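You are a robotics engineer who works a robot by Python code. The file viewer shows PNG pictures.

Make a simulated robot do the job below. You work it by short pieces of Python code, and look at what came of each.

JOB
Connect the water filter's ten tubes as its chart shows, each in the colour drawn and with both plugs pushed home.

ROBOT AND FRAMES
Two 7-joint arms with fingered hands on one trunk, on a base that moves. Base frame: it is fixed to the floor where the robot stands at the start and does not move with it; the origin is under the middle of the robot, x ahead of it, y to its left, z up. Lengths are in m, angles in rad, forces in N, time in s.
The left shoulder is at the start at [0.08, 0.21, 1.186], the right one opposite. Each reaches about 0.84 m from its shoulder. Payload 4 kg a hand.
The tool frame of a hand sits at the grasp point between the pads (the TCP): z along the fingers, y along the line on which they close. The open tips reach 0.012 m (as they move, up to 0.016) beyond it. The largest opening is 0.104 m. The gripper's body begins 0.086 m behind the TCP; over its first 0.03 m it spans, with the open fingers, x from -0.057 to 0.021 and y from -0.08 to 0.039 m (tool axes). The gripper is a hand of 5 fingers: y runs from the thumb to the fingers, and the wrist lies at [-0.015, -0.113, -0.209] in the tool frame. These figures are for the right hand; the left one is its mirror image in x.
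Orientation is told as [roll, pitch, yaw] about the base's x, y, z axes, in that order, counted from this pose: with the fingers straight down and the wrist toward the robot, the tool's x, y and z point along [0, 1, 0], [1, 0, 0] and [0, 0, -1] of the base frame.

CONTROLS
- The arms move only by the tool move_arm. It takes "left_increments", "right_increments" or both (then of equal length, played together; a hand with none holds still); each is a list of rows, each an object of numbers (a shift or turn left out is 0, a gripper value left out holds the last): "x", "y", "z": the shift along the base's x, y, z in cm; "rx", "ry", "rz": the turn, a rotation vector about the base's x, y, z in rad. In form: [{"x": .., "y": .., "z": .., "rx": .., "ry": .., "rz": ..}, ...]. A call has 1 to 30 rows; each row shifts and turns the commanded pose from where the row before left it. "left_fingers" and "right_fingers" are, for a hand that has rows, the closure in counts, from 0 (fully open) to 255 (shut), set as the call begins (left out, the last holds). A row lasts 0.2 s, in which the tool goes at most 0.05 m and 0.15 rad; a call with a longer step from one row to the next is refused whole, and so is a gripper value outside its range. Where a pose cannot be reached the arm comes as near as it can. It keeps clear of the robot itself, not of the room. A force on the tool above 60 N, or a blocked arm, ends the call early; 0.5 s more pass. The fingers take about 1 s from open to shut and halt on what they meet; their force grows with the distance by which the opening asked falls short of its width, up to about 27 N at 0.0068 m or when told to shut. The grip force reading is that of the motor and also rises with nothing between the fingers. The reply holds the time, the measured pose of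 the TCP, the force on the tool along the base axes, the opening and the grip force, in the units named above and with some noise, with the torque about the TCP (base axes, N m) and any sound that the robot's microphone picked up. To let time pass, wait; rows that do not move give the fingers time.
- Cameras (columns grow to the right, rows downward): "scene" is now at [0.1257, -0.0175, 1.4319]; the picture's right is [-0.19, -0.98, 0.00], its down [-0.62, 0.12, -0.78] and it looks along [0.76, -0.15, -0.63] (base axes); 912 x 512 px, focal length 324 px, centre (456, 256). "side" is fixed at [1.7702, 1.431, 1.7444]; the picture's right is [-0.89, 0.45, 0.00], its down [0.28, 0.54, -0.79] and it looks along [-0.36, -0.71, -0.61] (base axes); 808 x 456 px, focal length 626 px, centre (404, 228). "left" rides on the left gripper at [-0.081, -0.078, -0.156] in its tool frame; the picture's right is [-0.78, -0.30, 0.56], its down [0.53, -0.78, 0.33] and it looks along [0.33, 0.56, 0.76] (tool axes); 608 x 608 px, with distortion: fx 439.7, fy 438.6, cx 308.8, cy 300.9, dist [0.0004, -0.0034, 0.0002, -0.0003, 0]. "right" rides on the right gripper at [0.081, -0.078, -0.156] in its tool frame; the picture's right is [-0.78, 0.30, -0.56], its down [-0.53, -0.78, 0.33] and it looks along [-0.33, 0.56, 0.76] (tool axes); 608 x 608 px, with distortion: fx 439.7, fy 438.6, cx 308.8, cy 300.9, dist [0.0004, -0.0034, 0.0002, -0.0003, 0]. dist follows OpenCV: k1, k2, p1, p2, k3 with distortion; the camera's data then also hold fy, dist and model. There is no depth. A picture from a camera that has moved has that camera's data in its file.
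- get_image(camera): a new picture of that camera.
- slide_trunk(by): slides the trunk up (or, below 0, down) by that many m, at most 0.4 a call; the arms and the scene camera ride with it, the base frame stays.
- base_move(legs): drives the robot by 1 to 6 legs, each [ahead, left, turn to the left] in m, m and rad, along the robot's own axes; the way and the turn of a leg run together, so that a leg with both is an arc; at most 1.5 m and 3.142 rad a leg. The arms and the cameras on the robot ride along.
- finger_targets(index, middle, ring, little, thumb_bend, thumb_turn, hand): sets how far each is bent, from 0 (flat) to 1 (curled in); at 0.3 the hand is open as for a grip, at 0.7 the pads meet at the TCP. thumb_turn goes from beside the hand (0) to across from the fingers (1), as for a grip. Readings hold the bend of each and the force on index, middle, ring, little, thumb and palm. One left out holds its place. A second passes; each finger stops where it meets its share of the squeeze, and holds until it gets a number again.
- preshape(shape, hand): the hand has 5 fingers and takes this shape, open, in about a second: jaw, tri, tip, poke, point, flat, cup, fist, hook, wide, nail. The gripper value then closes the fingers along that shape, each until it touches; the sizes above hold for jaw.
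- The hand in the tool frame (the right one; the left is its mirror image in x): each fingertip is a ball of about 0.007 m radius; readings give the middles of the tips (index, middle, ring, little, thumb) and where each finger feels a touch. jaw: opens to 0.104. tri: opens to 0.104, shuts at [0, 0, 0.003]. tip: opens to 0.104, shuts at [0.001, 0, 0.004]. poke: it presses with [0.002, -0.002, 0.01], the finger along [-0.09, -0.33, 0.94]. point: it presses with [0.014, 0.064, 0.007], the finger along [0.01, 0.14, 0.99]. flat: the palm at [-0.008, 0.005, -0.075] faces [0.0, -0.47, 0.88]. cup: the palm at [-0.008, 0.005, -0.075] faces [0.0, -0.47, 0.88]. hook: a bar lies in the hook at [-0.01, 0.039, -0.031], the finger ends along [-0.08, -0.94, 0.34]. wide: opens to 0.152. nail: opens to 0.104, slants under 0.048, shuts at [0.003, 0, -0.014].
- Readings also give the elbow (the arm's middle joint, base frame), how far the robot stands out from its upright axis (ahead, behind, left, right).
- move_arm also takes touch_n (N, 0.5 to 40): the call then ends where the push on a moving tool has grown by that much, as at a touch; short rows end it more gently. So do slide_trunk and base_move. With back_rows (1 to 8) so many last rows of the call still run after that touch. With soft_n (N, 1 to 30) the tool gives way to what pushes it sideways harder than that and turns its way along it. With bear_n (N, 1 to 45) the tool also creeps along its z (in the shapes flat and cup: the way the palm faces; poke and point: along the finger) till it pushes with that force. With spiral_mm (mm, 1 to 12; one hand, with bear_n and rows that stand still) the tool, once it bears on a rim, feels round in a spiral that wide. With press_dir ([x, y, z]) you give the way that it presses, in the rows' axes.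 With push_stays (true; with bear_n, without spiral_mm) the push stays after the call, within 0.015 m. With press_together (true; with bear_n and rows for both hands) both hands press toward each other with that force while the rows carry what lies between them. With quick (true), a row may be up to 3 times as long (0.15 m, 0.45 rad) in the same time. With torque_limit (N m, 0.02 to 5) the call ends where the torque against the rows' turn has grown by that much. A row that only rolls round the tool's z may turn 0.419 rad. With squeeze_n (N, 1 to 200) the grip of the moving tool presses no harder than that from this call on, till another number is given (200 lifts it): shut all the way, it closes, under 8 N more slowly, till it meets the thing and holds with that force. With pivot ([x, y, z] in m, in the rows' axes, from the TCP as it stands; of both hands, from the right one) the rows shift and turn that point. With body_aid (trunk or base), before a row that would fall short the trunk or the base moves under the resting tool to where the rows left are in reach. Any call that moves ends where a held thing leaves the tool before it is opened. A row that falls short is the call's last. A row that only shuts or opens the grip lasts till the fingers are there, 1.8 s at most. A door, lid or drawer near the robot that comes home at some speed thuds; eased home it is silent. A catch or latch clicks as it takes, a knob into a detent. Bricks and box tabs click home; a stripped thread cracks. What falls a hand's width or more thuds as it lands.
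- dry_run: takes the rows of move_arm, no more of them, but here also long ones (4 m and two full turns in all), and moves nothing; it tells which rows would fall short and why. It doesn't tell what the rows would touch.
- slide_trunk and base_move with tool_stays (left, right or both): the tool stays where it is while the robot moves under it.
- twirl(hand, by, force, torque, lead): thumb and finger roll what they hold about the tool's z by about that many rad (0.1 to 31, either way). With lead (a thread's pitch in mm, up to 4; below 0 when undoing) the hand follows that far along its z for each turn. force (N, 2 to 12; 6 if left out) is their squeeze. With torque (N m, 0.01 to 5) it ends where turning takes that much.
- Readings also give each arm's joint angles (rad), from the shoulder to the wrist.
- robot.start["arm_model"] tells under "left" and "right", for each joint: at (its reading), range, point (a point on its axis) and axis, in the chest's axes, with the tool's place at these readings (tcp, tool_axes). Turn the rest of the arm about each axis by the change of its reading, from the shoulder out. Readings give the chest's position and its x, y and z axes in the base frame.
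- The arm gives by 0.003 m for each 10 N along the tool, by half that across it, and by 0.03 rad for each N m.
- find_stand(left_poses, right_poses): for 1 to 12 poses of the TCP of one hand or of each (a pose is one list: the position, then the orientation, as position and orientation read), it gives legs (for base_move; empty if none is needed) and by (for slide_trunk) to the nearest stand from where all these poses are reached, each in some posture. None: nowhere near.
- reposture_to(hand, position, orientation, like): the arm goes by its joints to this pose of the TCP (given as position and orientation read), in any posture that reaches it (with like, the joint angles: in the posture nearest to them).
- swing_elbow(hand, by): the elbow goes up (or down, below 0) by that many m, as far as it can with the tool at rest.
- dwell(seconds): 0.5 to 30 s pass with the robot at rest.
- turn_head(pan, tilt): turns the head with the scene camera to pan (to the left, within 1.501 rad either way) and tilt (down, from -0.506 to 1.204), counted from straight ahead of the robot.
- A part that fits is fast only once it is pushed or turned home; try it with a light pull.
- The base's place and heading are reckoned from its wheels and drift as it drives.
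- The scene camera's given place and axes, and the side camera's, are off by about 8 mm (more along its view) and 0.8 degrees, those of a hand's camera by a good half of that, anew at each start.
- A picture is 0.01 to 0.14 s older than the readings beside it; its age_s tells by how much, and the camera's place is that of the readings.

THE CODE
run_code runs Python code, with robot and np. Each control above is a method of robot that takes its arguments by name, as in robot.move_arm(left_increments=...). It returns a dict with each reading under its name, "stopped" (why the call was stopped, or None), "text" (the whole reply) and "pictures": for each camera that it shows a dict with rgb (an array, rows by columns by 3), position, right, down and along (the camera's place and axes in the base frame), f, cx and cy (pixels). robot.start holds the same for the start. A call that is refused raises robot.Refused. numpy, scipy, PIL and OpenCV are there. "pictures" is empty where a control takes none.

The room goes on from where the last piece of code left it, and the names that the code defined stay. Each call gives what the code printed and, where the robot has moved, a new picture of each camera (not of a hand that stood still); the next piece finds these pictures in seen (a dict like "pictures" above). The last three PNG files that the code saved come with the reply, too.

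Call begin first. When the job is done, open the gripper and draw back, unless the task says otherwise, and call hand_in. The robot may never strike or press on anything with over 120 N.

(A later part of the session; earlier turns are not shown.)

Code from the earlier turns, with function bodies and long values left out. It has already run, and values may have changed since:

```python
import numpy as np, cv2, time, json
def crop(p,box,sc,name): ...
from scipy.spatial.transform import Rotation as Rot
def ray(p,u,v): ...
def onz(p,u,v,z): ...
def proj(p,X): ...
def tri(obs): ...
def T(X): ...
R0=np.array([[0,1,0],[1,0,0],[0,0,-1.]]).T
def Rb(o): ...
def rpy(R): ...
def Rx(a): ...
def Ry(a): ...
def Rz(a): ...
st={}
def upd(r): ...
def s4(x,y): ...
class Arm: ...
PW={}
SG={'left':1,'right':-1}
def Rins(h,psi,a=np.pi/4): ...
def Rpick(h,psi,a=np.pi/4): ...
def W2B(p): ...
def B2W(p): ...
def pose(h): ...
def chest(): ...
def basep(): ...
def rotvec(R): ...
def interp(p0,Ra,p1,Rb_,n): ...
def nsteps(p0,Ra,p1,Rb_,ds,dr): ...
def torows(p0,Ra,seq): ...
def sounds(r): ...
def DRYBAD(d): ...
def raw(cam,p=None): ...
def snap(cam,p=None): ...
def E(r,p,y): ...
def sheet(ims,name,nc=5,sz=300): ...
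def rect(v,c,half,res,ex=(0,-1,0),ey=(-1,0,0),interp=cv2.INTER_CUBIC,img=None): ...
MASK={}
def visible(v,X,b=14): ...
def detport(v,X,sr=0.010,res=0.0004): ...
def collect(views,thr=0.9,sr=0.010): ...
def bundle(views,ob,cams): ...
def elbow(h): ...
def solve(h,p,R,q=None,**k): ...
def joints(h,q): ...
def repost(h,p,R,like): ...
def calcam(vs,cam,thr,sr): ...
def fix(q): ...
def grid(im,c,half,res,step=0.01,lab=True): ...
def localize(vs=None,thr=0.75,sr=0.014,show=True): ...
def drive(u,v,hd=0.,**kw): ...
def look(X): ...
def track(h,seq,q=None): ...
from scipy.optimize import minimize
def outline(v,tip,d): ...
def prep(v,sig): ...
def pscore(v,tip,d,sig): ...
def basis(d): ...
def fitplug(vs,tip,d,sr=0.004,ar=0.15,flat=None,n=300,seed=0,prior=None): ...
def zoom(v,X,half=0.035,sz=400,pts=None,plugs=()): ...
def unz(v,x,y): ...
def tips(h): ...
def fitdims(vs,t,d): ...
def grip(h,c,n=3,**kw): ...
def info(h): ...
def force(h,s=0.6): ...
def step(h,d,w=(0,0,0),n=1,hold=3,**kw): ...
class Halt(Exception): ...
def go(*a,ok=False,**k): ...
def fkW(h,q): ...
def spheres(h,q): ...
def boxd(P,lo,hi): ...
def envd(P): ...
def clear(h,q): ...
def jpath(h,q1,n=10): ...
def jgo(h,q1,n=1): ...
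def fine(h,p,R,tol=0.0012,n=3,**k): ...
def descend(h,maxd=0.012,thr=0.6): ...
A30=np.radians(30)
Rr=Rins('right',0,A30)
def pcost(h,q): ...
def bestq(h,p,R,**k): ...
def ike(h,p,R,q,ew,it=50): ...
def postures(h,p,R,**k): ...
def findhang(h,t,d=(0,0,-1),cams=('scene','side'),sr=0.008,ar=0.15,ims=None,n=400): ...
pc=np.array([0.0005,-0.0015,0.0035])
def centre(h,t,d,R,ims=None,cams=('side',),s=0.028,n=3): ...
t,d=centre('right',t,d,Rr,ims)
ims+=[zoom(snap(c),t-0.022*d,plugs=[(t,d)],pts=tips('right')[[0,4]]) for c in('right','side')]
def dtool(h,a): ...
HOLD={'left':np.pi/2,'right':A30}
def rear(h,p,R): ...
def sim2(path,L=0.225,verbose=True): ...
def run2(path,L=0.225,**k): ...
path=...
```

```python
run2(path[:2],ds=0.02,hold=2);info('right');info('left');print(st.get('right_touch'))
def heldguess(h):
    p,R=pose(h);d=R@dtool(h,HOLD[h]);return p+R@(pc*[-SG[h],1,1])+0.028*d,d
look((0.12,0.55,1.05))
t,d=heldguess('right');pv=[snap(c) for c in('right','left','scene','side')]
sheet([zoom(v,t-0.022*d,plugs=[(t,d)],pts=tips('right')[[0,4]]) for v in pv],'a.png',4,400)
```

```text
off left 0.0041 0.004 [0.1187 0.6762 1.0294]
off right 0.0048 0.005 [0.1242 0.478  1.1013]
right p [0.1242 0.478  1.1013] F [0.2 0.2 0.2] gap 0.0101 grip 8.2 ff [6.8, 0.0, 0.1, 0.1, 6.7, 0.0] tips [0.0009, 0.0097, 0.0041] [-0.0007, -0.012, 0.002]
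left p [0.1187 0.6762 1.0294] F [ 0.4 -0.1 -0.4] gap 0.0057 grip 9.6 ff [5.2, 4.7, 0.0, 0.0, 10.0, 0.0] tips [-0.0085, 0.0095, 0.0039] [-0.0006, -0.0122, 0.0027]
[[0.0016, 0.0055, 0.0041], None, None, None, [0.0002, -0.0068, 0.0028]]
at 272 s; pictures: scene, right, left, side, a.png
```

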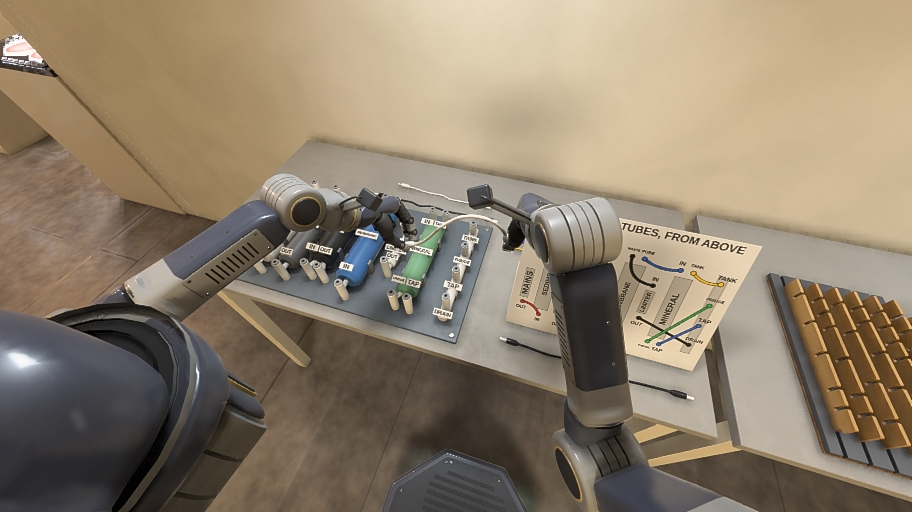

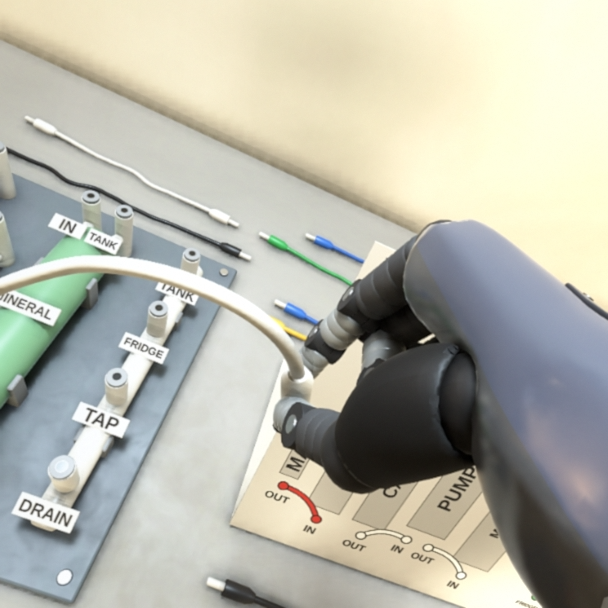

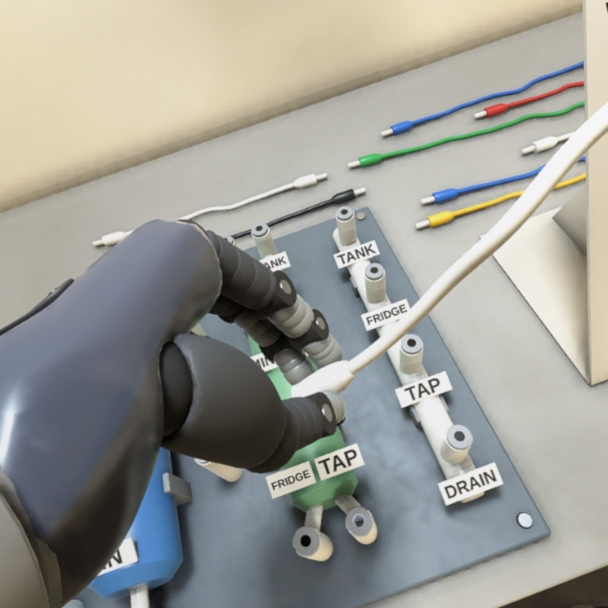

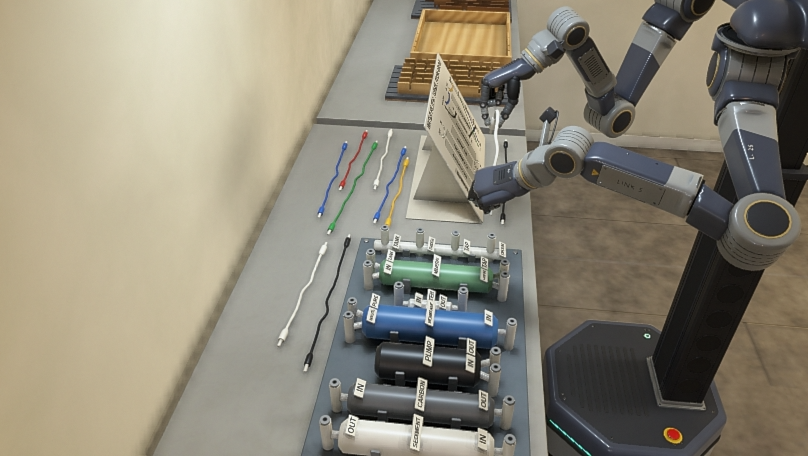

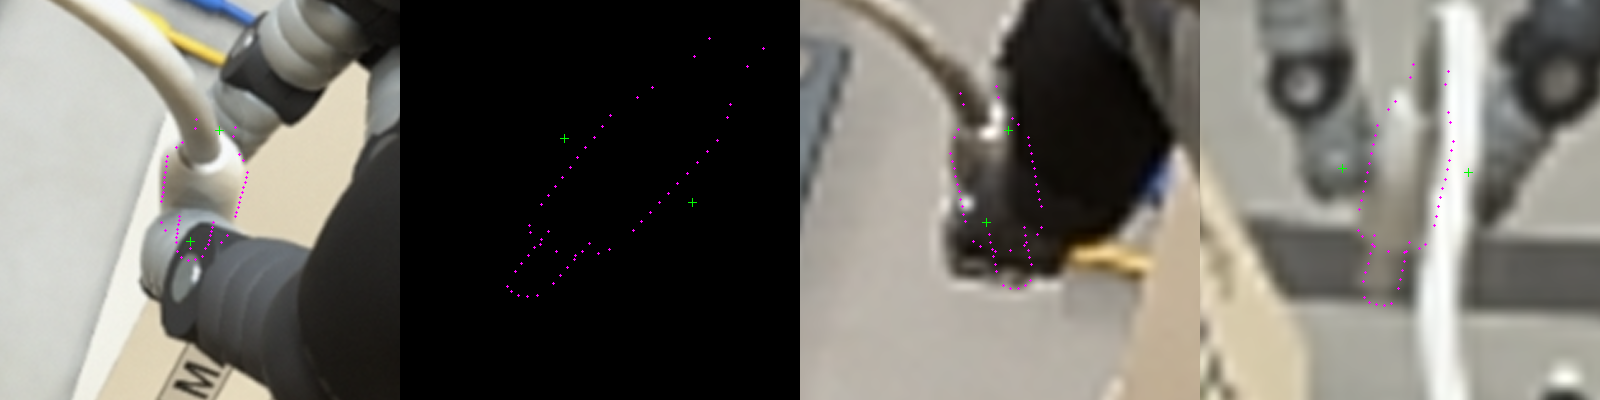

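```python
path=[(((0.12,0.615,0.99),Rx(-0.8)@R0),((0.12,0.50,1.17),Ry(-0.3)@Rx(-0.2)@R0))]
sim2(path);run2(path,ds=0.02,hold=2);info('right')
grip('left',150,n=5);HOLD['left']=None
step('left',(0,0.07,0.02),n=4)
go(left=(None,Rx(-0.52)@R0),right=((0.12,0.51,1.21),Ry(-0.3)@Rx(-0.3)@R0),ds=0.01)
upd(robot.preshape(shape='tip',hand='left'));grip('left',165);info('right');print(st.get('right_touch'))
t,d=heldguess('right');pv=[snap(c) for c in('right','side')]
sheet([zoom(v,t-0.022*d,plugs=[(t,d)],pts=tips('right')[[0,4]]) for v in pv],'a.png',4,400)
```

```text
ik 0.0000 arms 0.086 env [0.175 0.089 0.146 0.5  ] span 0.198
off left 0.0048 0.004 [0.1222 0.619  0.9914]
right p [0.1187 0.4994 1.1691] F [-0.3 -0.   0.2] gap 0.0101 grip 8.3 ff [6.8, 0.0, 0.0, 0.0, 6.9, 0.0] tips [0.0009, 0.0097, 0.0041] [0.0003, -0.012, 0.0015]
right p [0.1182 0.5108 1.2094] F [ 0.   0.  -0.2] gap 0.0102 grip 8.0 ff [6.7, 0.1, 0.1, 0.1, 6.8, 0.0] tips [0.0009, 0.0097, 0.0041] [-0.0002, -0.0117, 0.0029]
[[0.0004, 0.0063, 0.004], None, None, None, [0.0003, -0.007, 0.003]]
at 285 s; pictures: scene, right, left, side, a.png
```

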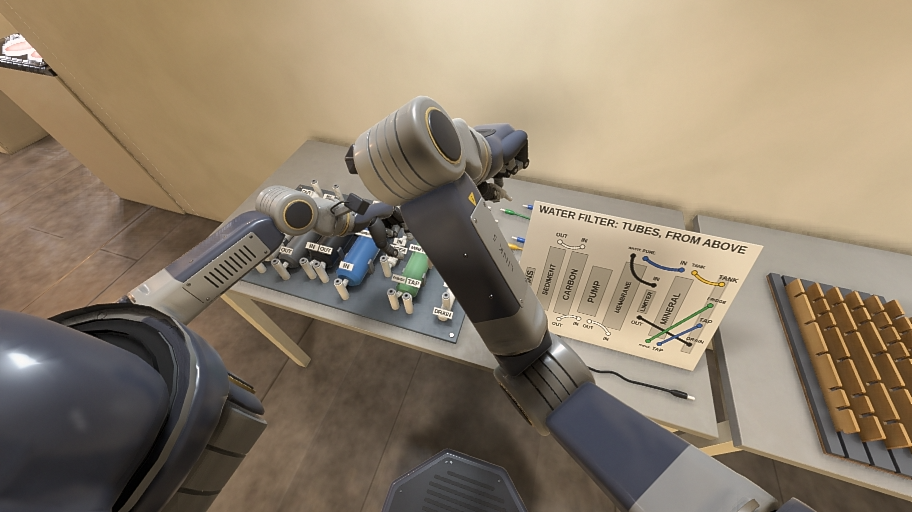

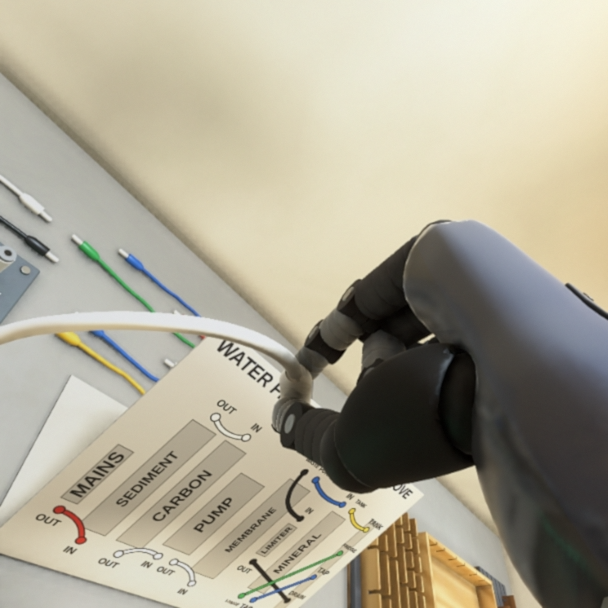

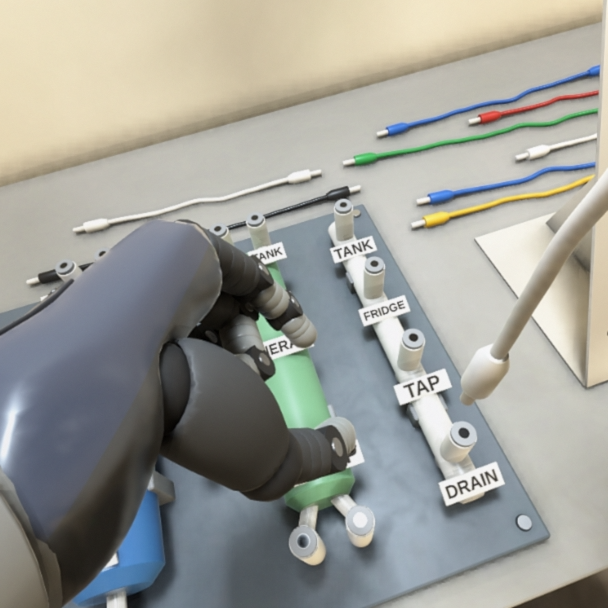

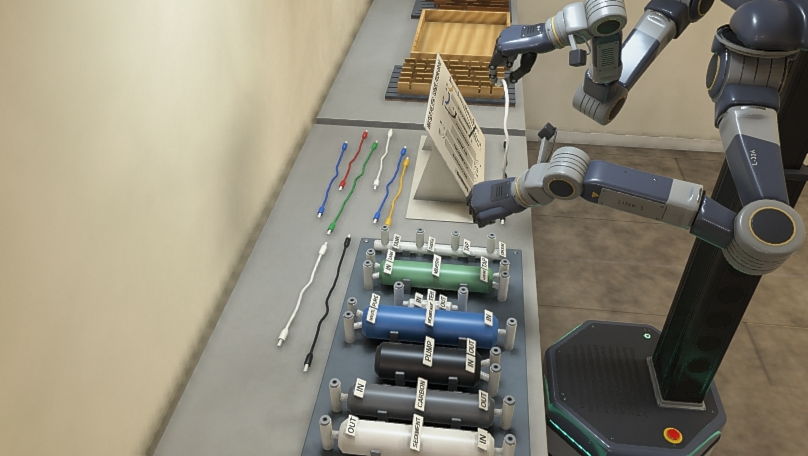

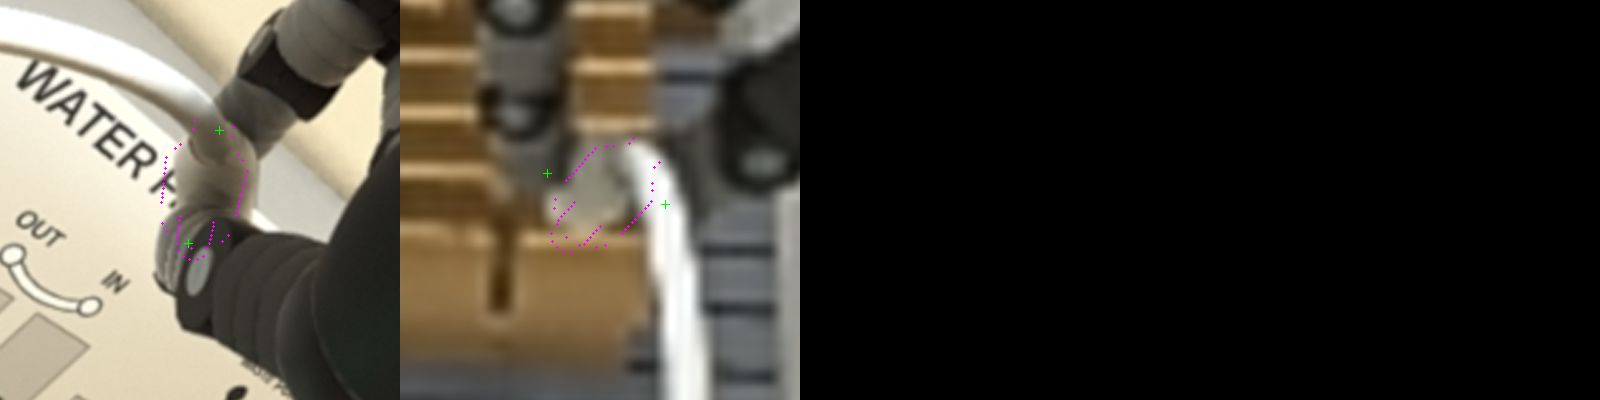

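```python
Rl=Rins('left',0,A30)
v1=snap('left');print(pose('left')[0])
go(left=(pose('left')[0]+[-0.04,-0.01,-0.02],Rl),hold=3);v2=snap('left')
def coarse(vs,c0,half,d=(0,0,-1),stepm=0.0025,top=6):
    """vectorised search for a plug tip of given direction"""
    d=np.array(d,float);half=np.array(half)*np.ones(3)
    g=np.stack(np.meshgrid(*[np.arange(-x,x+1e-6,stepm) for x in half],indexing='ij'),-1).reshape(-1,3);S_=np.zeros(len(g))
    for v in vs:
        P,N=outline(v,np.array(c0),d);ppm=v['f']/np.linalg.norm(c0-v['position'])/1000;sig=round(max(0.7,1.0*ppm),1);im=prep(v,sig)
        gn=proj(v,P+1e-4*N)-proj(v,P);gn/=np.linalg.norm(gn,axis=1)[:,None]
        for i in range(0,len(g),20000):
            u=proj(v,P[None]+g[i:i+20000,None]).astype(np.float32);a=(u+gn*sig).astype(np.float32);b=(u-gn*sig).astype(np.float32)
            e=np.linalg.norm(cv2.remap(im,a[...,0],a[...,1],1,borderMode=cv2.BORDER_REPLICATE)-cv2.remap(im,b[...,0],b[...,1],1,borderMode=cv2.BORDER_REPLICATE),axis=2)
            if v['cam'] in MASK: e*=1-cv2.remap(MASK[v['cam']],u[...,0],u[...,1],0)
            S_[i:i+20000]+=np.sqrt((e/(e+0.15)).mean(1))
    out=[]
    for i in np.argsort(-S_)[:400]:
        if all(np.linalg.norm(g[i]-o[0])>0.008 for o in out): out.append((g[i],S_[i]/len(vs)))
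        if len(out)>=top:break
    return [(c0+o[0],round(o[1]**2,3)) for o in out]
t0=time.time();c=coarse([v1,v2],np.array([0.10,0.58,0.96]),(0.04,0.05,0.04));print(c,time.time()-t0)
t,d,s=fitplug([v1,v2],c[0][0],(0,0,-1),sr=0.003,ar=0.2);print(t,d,s,pose('right')[0])
sheet([zoom(v,t-0.022*d,plugs=[(t,d)]) for v in(v1,v2)],'a.png',4,400)
```

```text
[0.1207 0.6862 1.0113]
[(array([0.0625, 0.63  , 0.9375]), np.float64(0.393)), (array([0.065, 0.625, 0.92 ]), np.float64(0.384)), (array([0.0625, 0.63  , 0.9475]), np.float64(0.381)), (array([0.115, 0.63 , 0.925]), np.float64(0.373)), (array([0.0625, 0.6275, 0.9275]), np.float64(0.368)), (array([0.135, 0.63 , 0.935]), np.float64(0.367))] 1.1151690483093262
[0.0638 0.6279 0.9395] [ 0.0756 -0.1831 -0.9802] 0.34403562545776367 [0.1178 0.5108 1.2096]
at 286 s; pictures: scene, left, side, a.png
```

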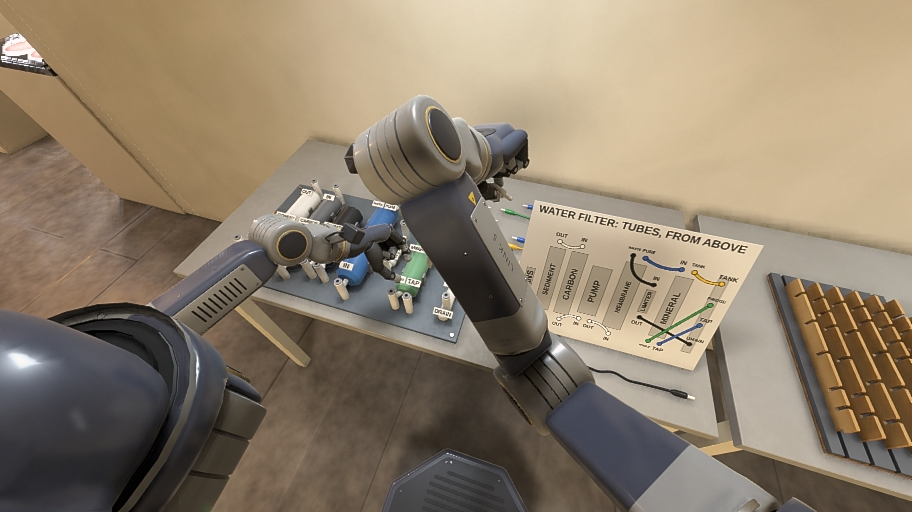

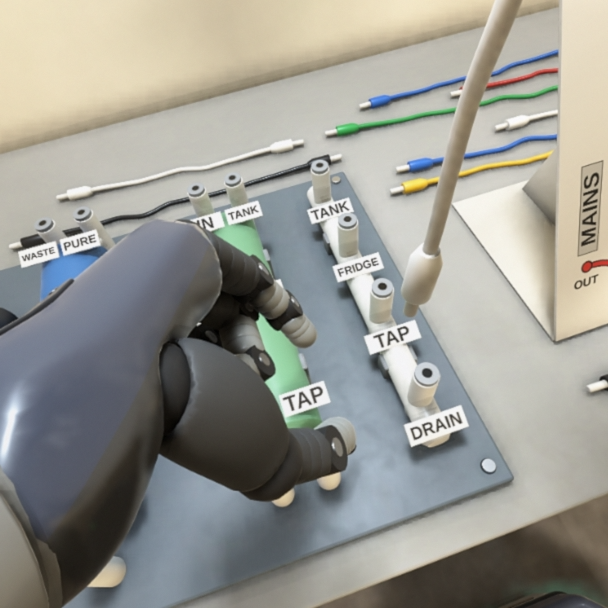

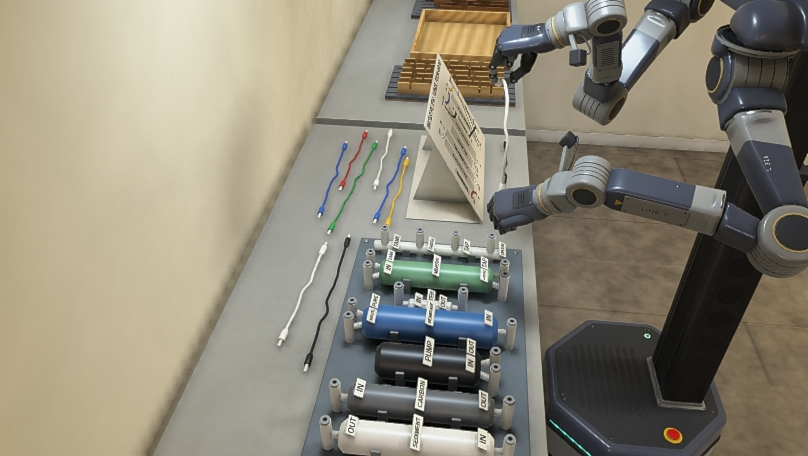

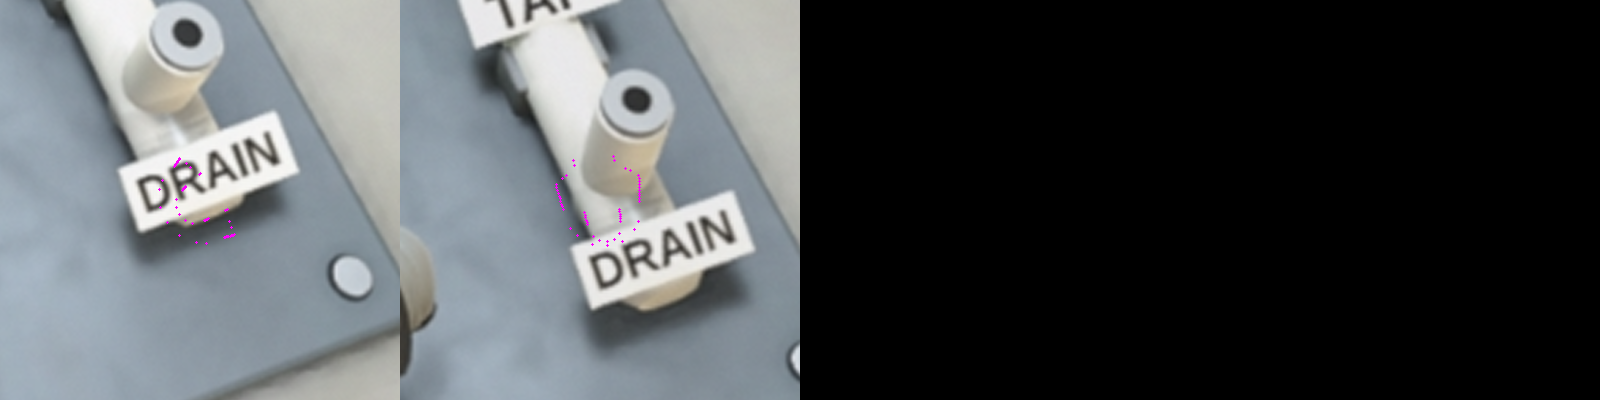

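```python
X,e=tri([(v1,467,401),(v2,411,312)]);print(X,e)
t,d,s=fitplug([v1,v2],X,(0,0,-1),sr=0.004,ar=0.2);print(t,d,s,t-pose('right')[0])
ims=[zoom(v,t-0.022*d,plugs=[(t,d)]) for v in(v1,v2)]
fine('left',t-0.028*d+[0,0.03,0]-Rl@(pc*[-1,1,1]),Rl,ds=0.015);v3=snap('left');v4=snap('side')
t,d,s=fitplug([v1,v2,v3],t,d,sr=0.003,ar=0.1);print(t,d,s)
ims+=[zoom(v,t-0.022*d,plugs=[(t,d)]) for v in(v3,v4)]
sheet(ims,'a.png',4,400)
```

```text
[0.0929 0.6238 0.9998] [0.0004, 0.0004]
[0.0951 0.6228 0.9965] [-0.0017  0.0778 -0.997 ] 0.3055230677127838 [-0.0227  0.1121 -0.2131]
[0.0947 0.6237 0.9979] [ 0.0017  0.0846 -0.9964] 0.2698371708393097
at 288 s; pictures: scene, left, side, a.png
```

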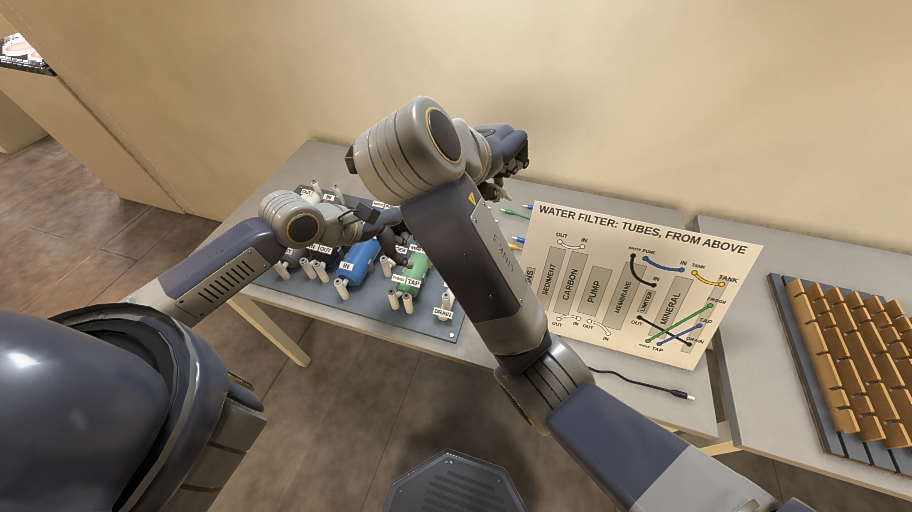

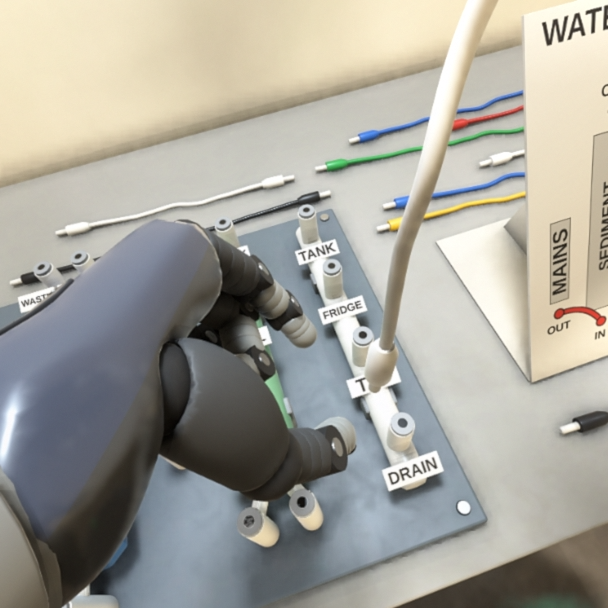

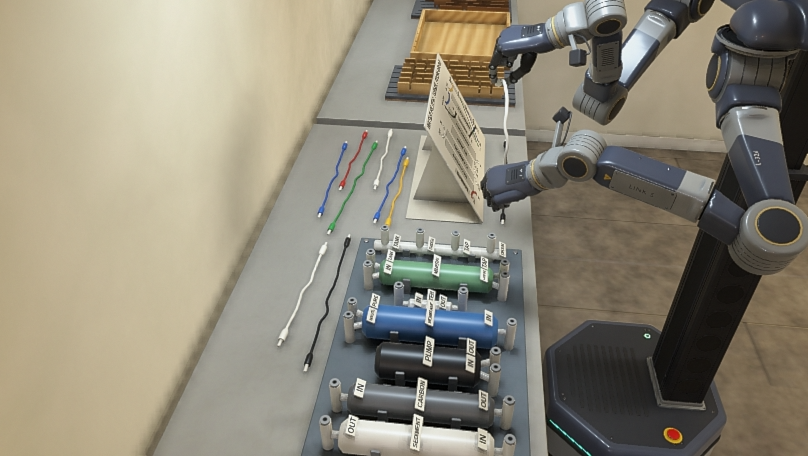

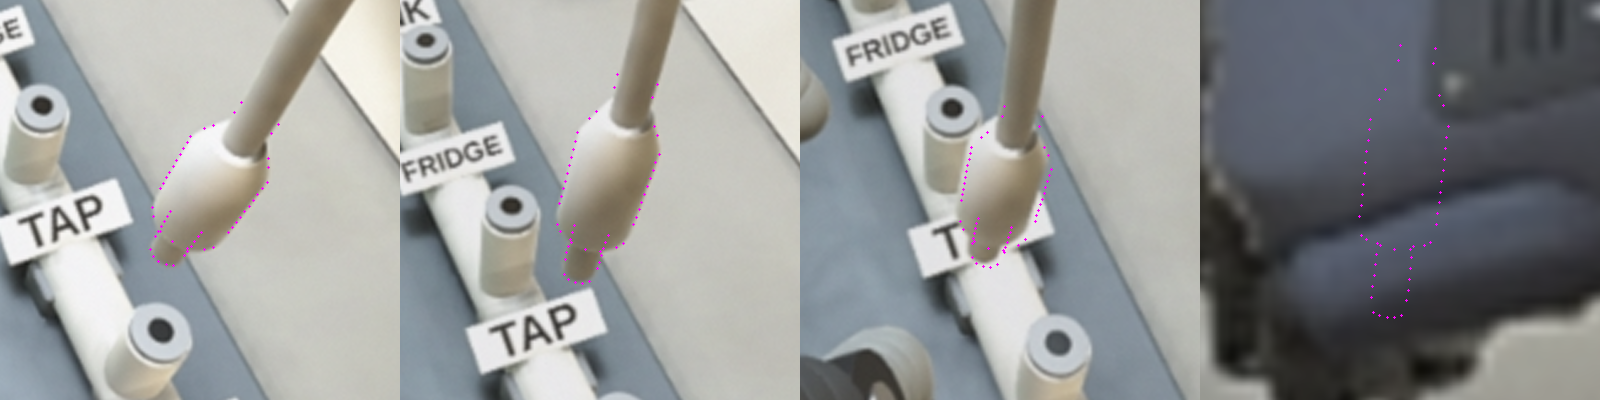

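```python
def align(a,b):
    a=np.array(a,float);b=np.array(b,float);a/=np.linalg.norm(a);b/=np.linalg.norm(b);w=np.cross(a,b);s=np.linalg.norm(w)
    return np.eye(3) if s<1e-9 else Rot.from_rotvec(w/s*np.arctan2(s,a@b)).as_matrix()
def PC(h): return pc*[-SG[h],1,1]
def refit1(v,t,d,sr=0.003):
    w=t-v['position'];w/=np.linalg.norm(w);t0=t-0.022*d;d0=d.copy()
    pr=lambda tt,dd:0.01*(((tt-0.022*dd-t0)@w)/0.001)**2+0.01*(np.linalg.norm(dd-d0)/0.04)**2+0.002*np.sum((tt-0.022*dd-t0)**2)/1e-6
    return fitplug([v],t,d,sr=sr,ar=0.02,n=150,prior=pr)
def centre(h,t,d,R,ims=None,s=0.028,n=3):
    for i in range(n):
        fine(h,t-s*d-R@PC(h),R,ds=0.01,tol=0.0008)
        v=snap(h);t,d,sc_=refit1(v,t,d)
        p,Rc=pose(h);e=t-s*d-p-Rc@PC(h);print(' err mm',(e*1000).round(1),round(sc_,2))
        if np.linalg.norm(e-(e@d)*d)<0.0011 and abs(e@d)<0.002: break
    if ims is not None: ims+=[zoom(v,t-0.022*d,plugs=[(t,d)],pts=tips(h)[[0,4]])]
    return t,d
Rg=align((0,0,-1),d)@Rl
sim2([((t-0.028*d,Rg),None)])
ims=[];t,d=centre('left',t,d,Rg,ims)
grip('left',255,n=6,squeeze_n=8);info('left');print(st.get('left_touch'));HOLD['left']=A30
ims+=[zoom(snap('left'),t-0.022*d,plugs=[(t,d)],pts=tips('left')[[0,4]])]
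sheet(ims,'a.png',4,400)
```

```text
ik 0.0000 arms 0.049 env [0.229 0.143 0.203 0.511] span 0.000
 err mm [ 1.7 -3.1  1.5] 0.3
 err mm [ 1.2  1.  -0. ] 0.32
 err mm [-0.1 -1.2  0. ] 0.32
left p [0.098  0.6239 1.0293] F [-0.1 -0.1 -0. ] gap 0.01 grip 8.3 ff [7.4, 0.0, 0.0, 0.0, 7.4, 0.0] tips [-0.0015, 0.0083, 0.0046] [0.0003, -0.0144, 0.0013]
[[-0.0011, 0.0037, 0.0041], None, None, None, [-0.0001, -0.0073, 0.0034]]
at 296 s; pictures: scene, left, side, a.png
```

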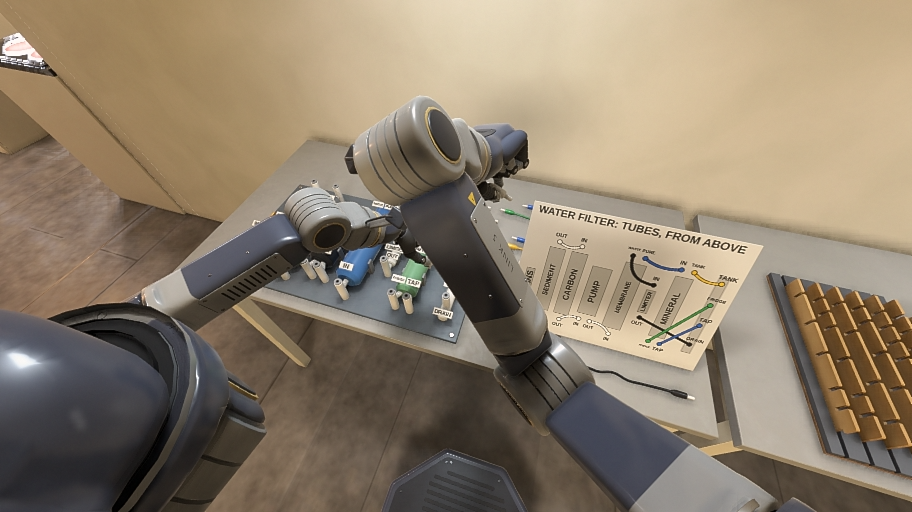

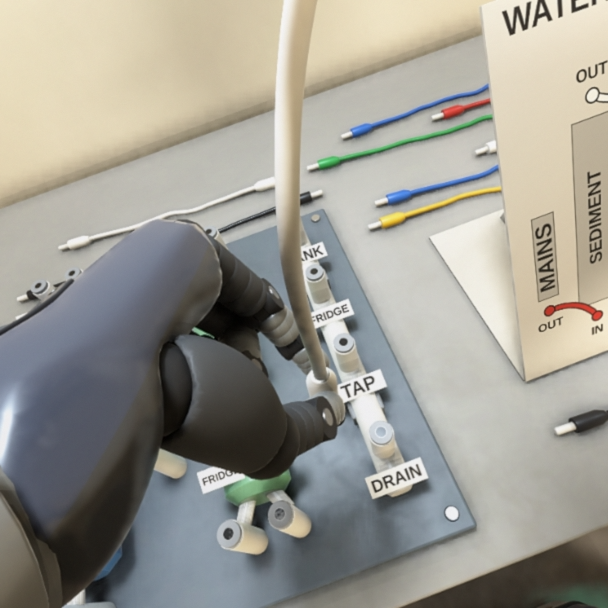

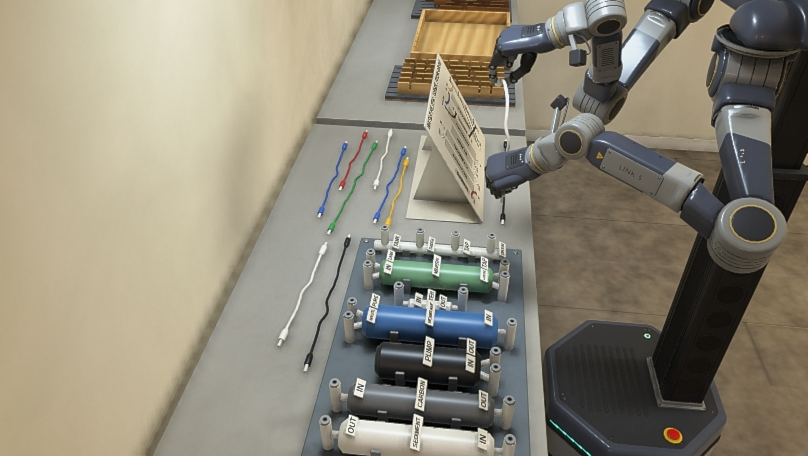

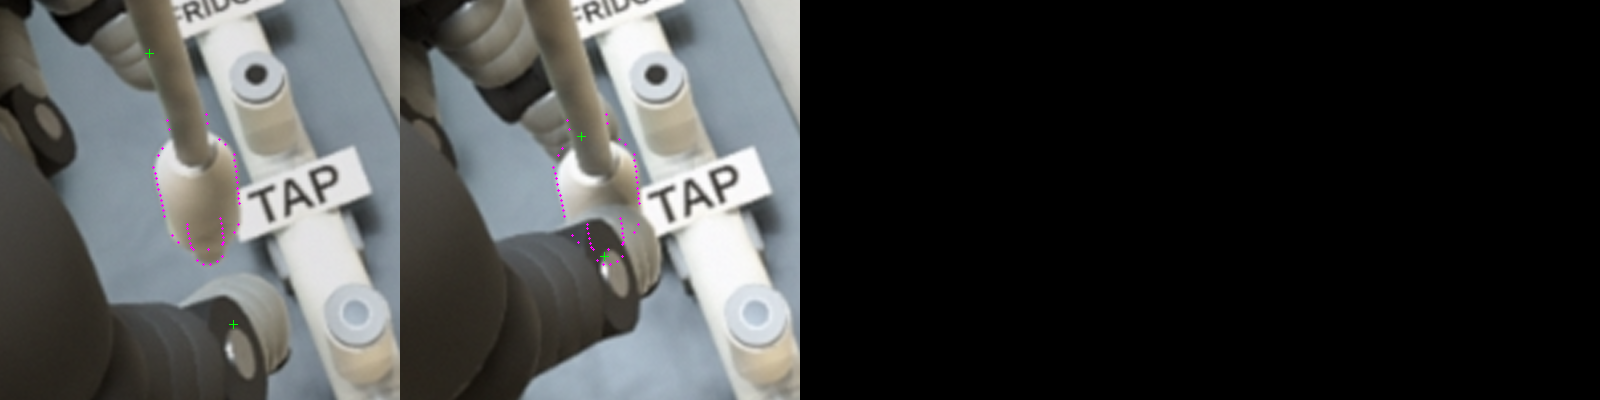

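```python
path=[(((0.11,0.66,1.07),Rl),((0.12,0.50,1.14),Rx(0.2)@R0)),(((0.12,0.645,1.08),Rl),((0.12,0.495,1.08),Rr))]
sim2(path);run2(path,ds=0.02,hold=2)
r=drive(-0.36,0.93);r=drive(-0.22,0.95);info('left');info('right')
look((0.25,0.9,0.88));vs=localize();print(basep(),pose('left')[0],pose('right')[0],elbow('left'),elbow('right'))
```

```text
ik 0.0000 arms 0.042 env [0.244 0.158 0.157 0.5  ] span 0.184
ik 0.0000 arms 0.089 env [0.273 0.187 0.122 0.5  ] span 0.158
left p [0.2631 1.1594 1.0826] F [-0.8 -0.2 -1.2] gap 0.0088 grip 7.7 ff [8.0, 0.0, 0.0, 0.0, 8.2, 0.1] tips [-0.0015, 0.0083, 0.0046] [0.0001, -0.0127, 0.0031]
right p [0.2625 1.0083 1.0817] F [ 0.5 -0.5 -0.2] gap 0.0095 grip 8.1 ff [7.0, 0.1, 0.0, 0.1, 6.9, 0.0] tips [0.0004, 0.0114, 0.0028] [-0.0003, -0.0128, 0.0026]
loc 15 [-0.0026 -0.0007 -0.0001] med px 0.13 out 0
[-0.2195  0.9495  0.0042] [0.2646 1.1616 1.0826] [0.264  1.0103 1.0817] [-0.0996  1.4316  1.1887] [-0.0575  0.8539  1.0394]
at 307 s; pictures: scene, right, left, side
```

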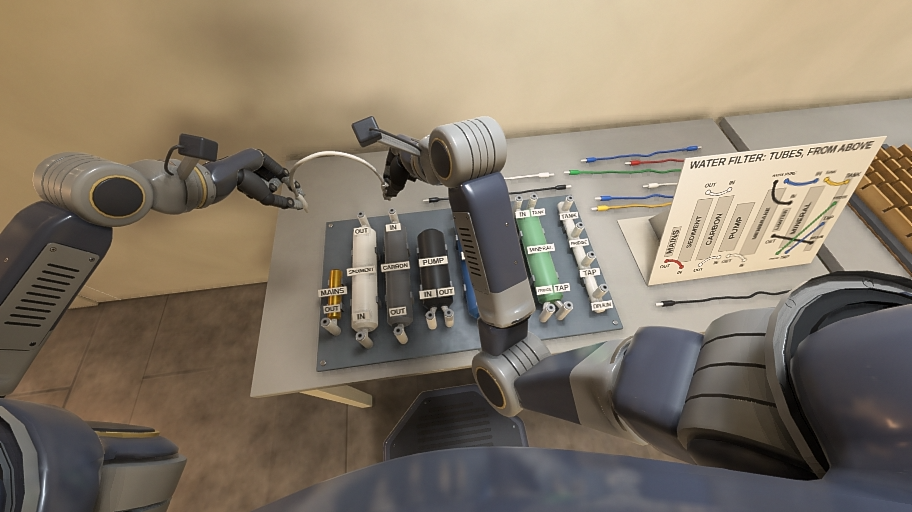

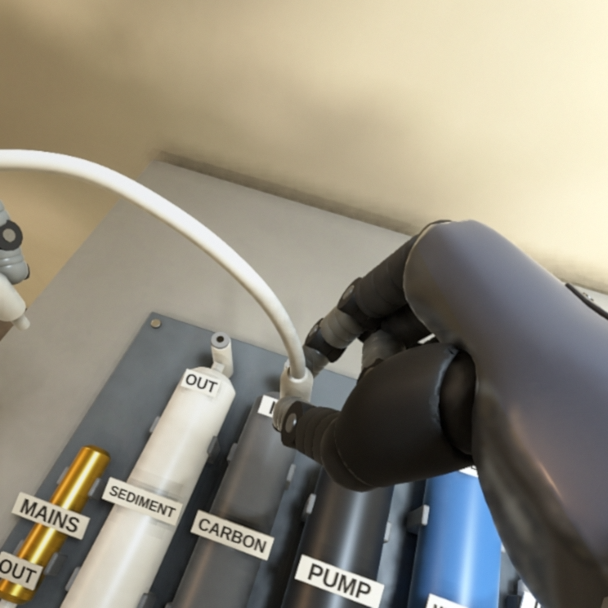

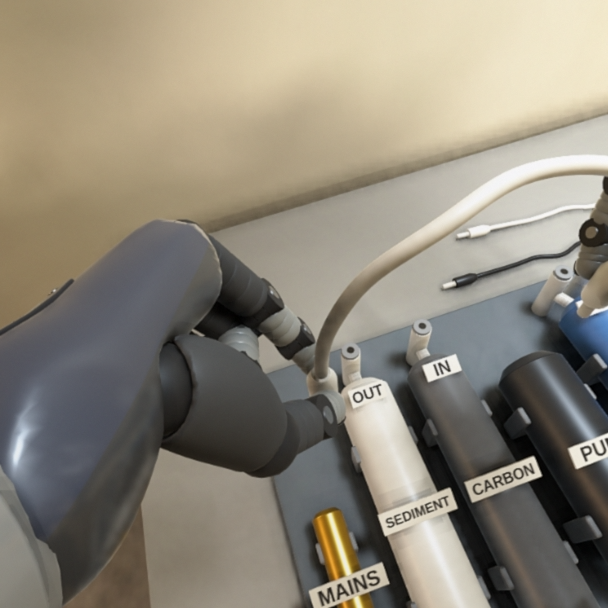

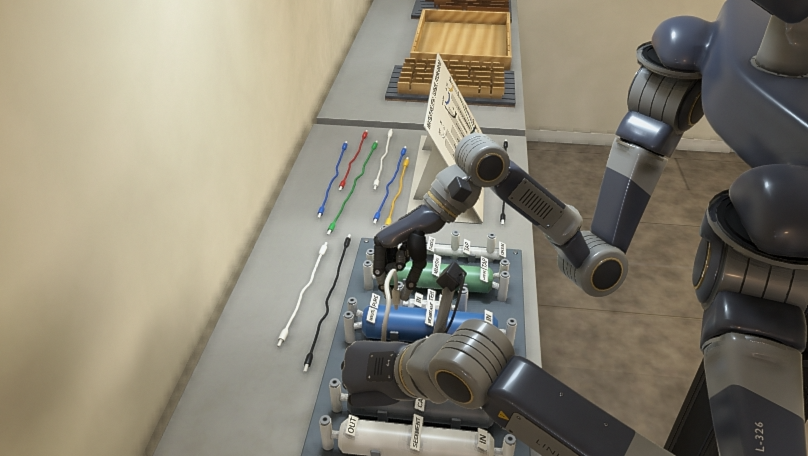

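```python
def outline(v,tip,d):
    w=tip-0.022*d-v['position'];w/=np.linalg.norm(w);n=np.cross(d,w);sn=np.linalg.norm(n);n/=sn;m=np.cross(n,d)
    if m@w<0:m=-m
    cs=d@w;k=1 if cs<0 else -1     # k*m: side of a circle that projects toward the tip
    up=(d-cs*w)/sn                 # image direction toward the tip
    rs,rb,ls,lb=0.0031,0.0066,0.016,0.0385
    hid=min(0.011,max(0,cs)/sn*np.sqrt(rb*rb-rs*rs))
    P=[];N=[]
    for ss,r in((np.linspace(0.001,ls-0.002-hid,6),rs),(np.linspace(ls+0.001,lb-0.001,10),rb)):
        for sg in(1,-1): P.append(tip-ss[:,None]*d+sg*r*n);N.append(np.tile(sg*n,(len(ss),1)))
    def arc(s,r,an,kk,e):
        an=np.array(an);P.append(tip-s*d+r*(np.sin(an)[:,None]*n+kk*np.cos(an)[:,None]*m));N.append(np.sin(an)[:,None]*n*(abs(cs)+0.05)+e*np.cos(an)[:,None]*up)
    arc(0.0003,rs,[-1.1,-.75,-.4,0,.4,.75,1.1],k,1)
    arc(ls,rb,[-1.3,-1.05,-.8,.8,1.05,1.3],k,1)
    if cs>0: arc(ls,rb,[-.25,0,.25],k,1)
    else: arc(ls,rs,[-.5,0,.5],-k,1)
    arc(lb,rb,[-1.35,1.35],-k,-1);arc(0.0423,0.0057,[-1.2,1.2],-k,-1);arc(0.046,0.0047,[-1.05,-.8,.8,1.05],-k,-1)
    return np.vstack(P),np.vstack(N)
TM={}
for h,pl in(('right',[(270,425),(274,403),(292,394),(314,400),(345,405),(345,480),(280,460)]),('left',[(348,425),(344,398),(326,390),(303,396),(275,400),(275,480),(335,455)])):
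    m=np.zeros((608,608),np.float32);cv2.fillPoly(m,[np.array(pl)],1);TM[h]=m
def shifted(v,dx):
    q=dict(v);q['position']=v['position']-dx;return q
def fitheld(h,vs,g=None,seed=0,ar=0.25,n=150):
    """vs[0] may be the own camera; returns tip,d (table frame) in the holder's own kinematics, per-view shifts"""
    p,R=pose(h);T_=np.array(st[h+'_fingertips']);c0=p+R@PC(h)
    d0=R@(dtool(h,HOLD[h]) if g is None else g);a,b=basis(d0);rng=np.random.default_rng(seed);oth=[i for i,v in enumerate(vs) if v['cam']!=h]
    for v in vs:
        v['mask']=TM[h] if v['cam']==h else None;v['ppm']=v['f']/np.linalg.norm(c0-v['position'])/1000
        for lv in(0.9,0.4): prep(v,round(max(0.6,lv*v['ppm']),1))
    def un(x):
        dd=d0+0.04*(x[3]*a+x[4]*b);dd/=np.linalg.norm(dd);return c0+x[:3]*0.001+0.028*dd,dd
    def sh(v,y): return (y[0]*v['right']+y[1]*v['down'])*0.001
    def fv(v,x,y,lv):
        t,dd=un(x);return -pscore(v,t+(sh(v,y) if y is not None else 0),dd,round(max(0.6,lv*v['ppm']),1))*min(1,0.35+0.5*v['ppm'])+(0.0008*(y@y) if y is not None else 0)
    def f(z,lv):
        x=z[:5];s=0.006*np.sum((x[:3]-(x[:3]@d0)*d0)**2)+0.003*(x[:3]@d0)**2+0.0005*(x[3:]@x[3:])
        for i,v in enumerate(vs): s+=fv(v,x,z[5+2*oth.index(i):7+2*oth.index(i)] if i in oth else None,lv)
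        return s
    cand=[]
    for x3 in np.linspace(-1,1,5)*ar/0.04:
        for x4 in np.linspace(-1,1,5)*ar/0.04:
            z=np.r_[0,0,0,x3,x4]
            for i in oth:
                ys=[np.array([a_,b_]) for a_ in np.arange(-4.5,5,1.5) for b_ in np.arange(-4.5,5,1.5)];z=np.r_[z,min(ys,key=lambda y:fv(vs[i],z[:5],y,0.9))]
            cand.append((f(z,0.9),z))
    best=[]
    for _,z in sorted(cand,key=lambda c:c[0])[:3]:
        for lv,stp in((0.9,1.0),(0.4,0.5)):
            s=minimize(f,z,args=(lv,),method='Nelder-Mead',options=dict(initial_simplex=np.vstack([z,z+stp*np.eye(len(z))]),xatol=0.05,fatol=2e-4,maxfev=500,adaptive=True));z=s.x
        best.append((s.fun,z))
    best.sort(key=lambda c:c[0]);z=best[0][1];t,dd=un(z)
    shifts=[sh(v,z[5+2*oth.index(i):7+2*oth.index(i)]) if i in oth else np.zeros(3) for i,v in enumerate(vs)]
    print('held',h,'d',dd.round(3),'alts',[(round(b_[0],3),un(b_[1])[1][:2].round(2).tolist()) for b_ in best],'dc',z[:3].round(1),'shifts',[(s_*1000).round(1).tolist() for s_ in shifts])
    return t,dd,shifts
def above(h,P,z,R,tipT=None):
    tipT=PC(h)+0.028*dtool(h,HOLD[h]) if tipT is None else tipT
    return (np.array(P)+[0,0,z]-R@tipT,R)
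P=PW['car_in']
path=[(((0.33,1.165,0.97),Rins('left',-0.35,0.6)),above('right',P+[0,-0.005,0],0.035,Rr))]
sim2(path);run2(path,ds=0.02,hold=3)
pv=[snap(c) for c in('right','left','side','scene')]
t0=time.time();t,d,shf=fitheld('right',pv[:3]);print(time.time()-t0)
sheet([zoom(v,t-0.012*d,half=0.045,plugs=[(t+s_,d)],pts=[P]) for v,s_ in zip(pv,shf+[0])],'a.png',4,400)
```

```text
ik 0.0000 arms 0.124 env [0.15  0.064 0.392 0.25 ] span 0.145
held right d [ 0.039 -0.037 -0.999] alts [(np.float64(-0.719), [0.04, -0.04]), (np.float64(-0.717), [0.04, -0.04]), (np.float64(-0.713), [0.04, -0.04])] dc [ 0.2 -0.1  0.2] shifts [[0.0, 0.0, 0.0], [1.6, 1.7, 0.2], [2.5, -1.2, 1.9]]
12.42317247390747
at 310 s; pictures: scene, right, left, side, a.png
```

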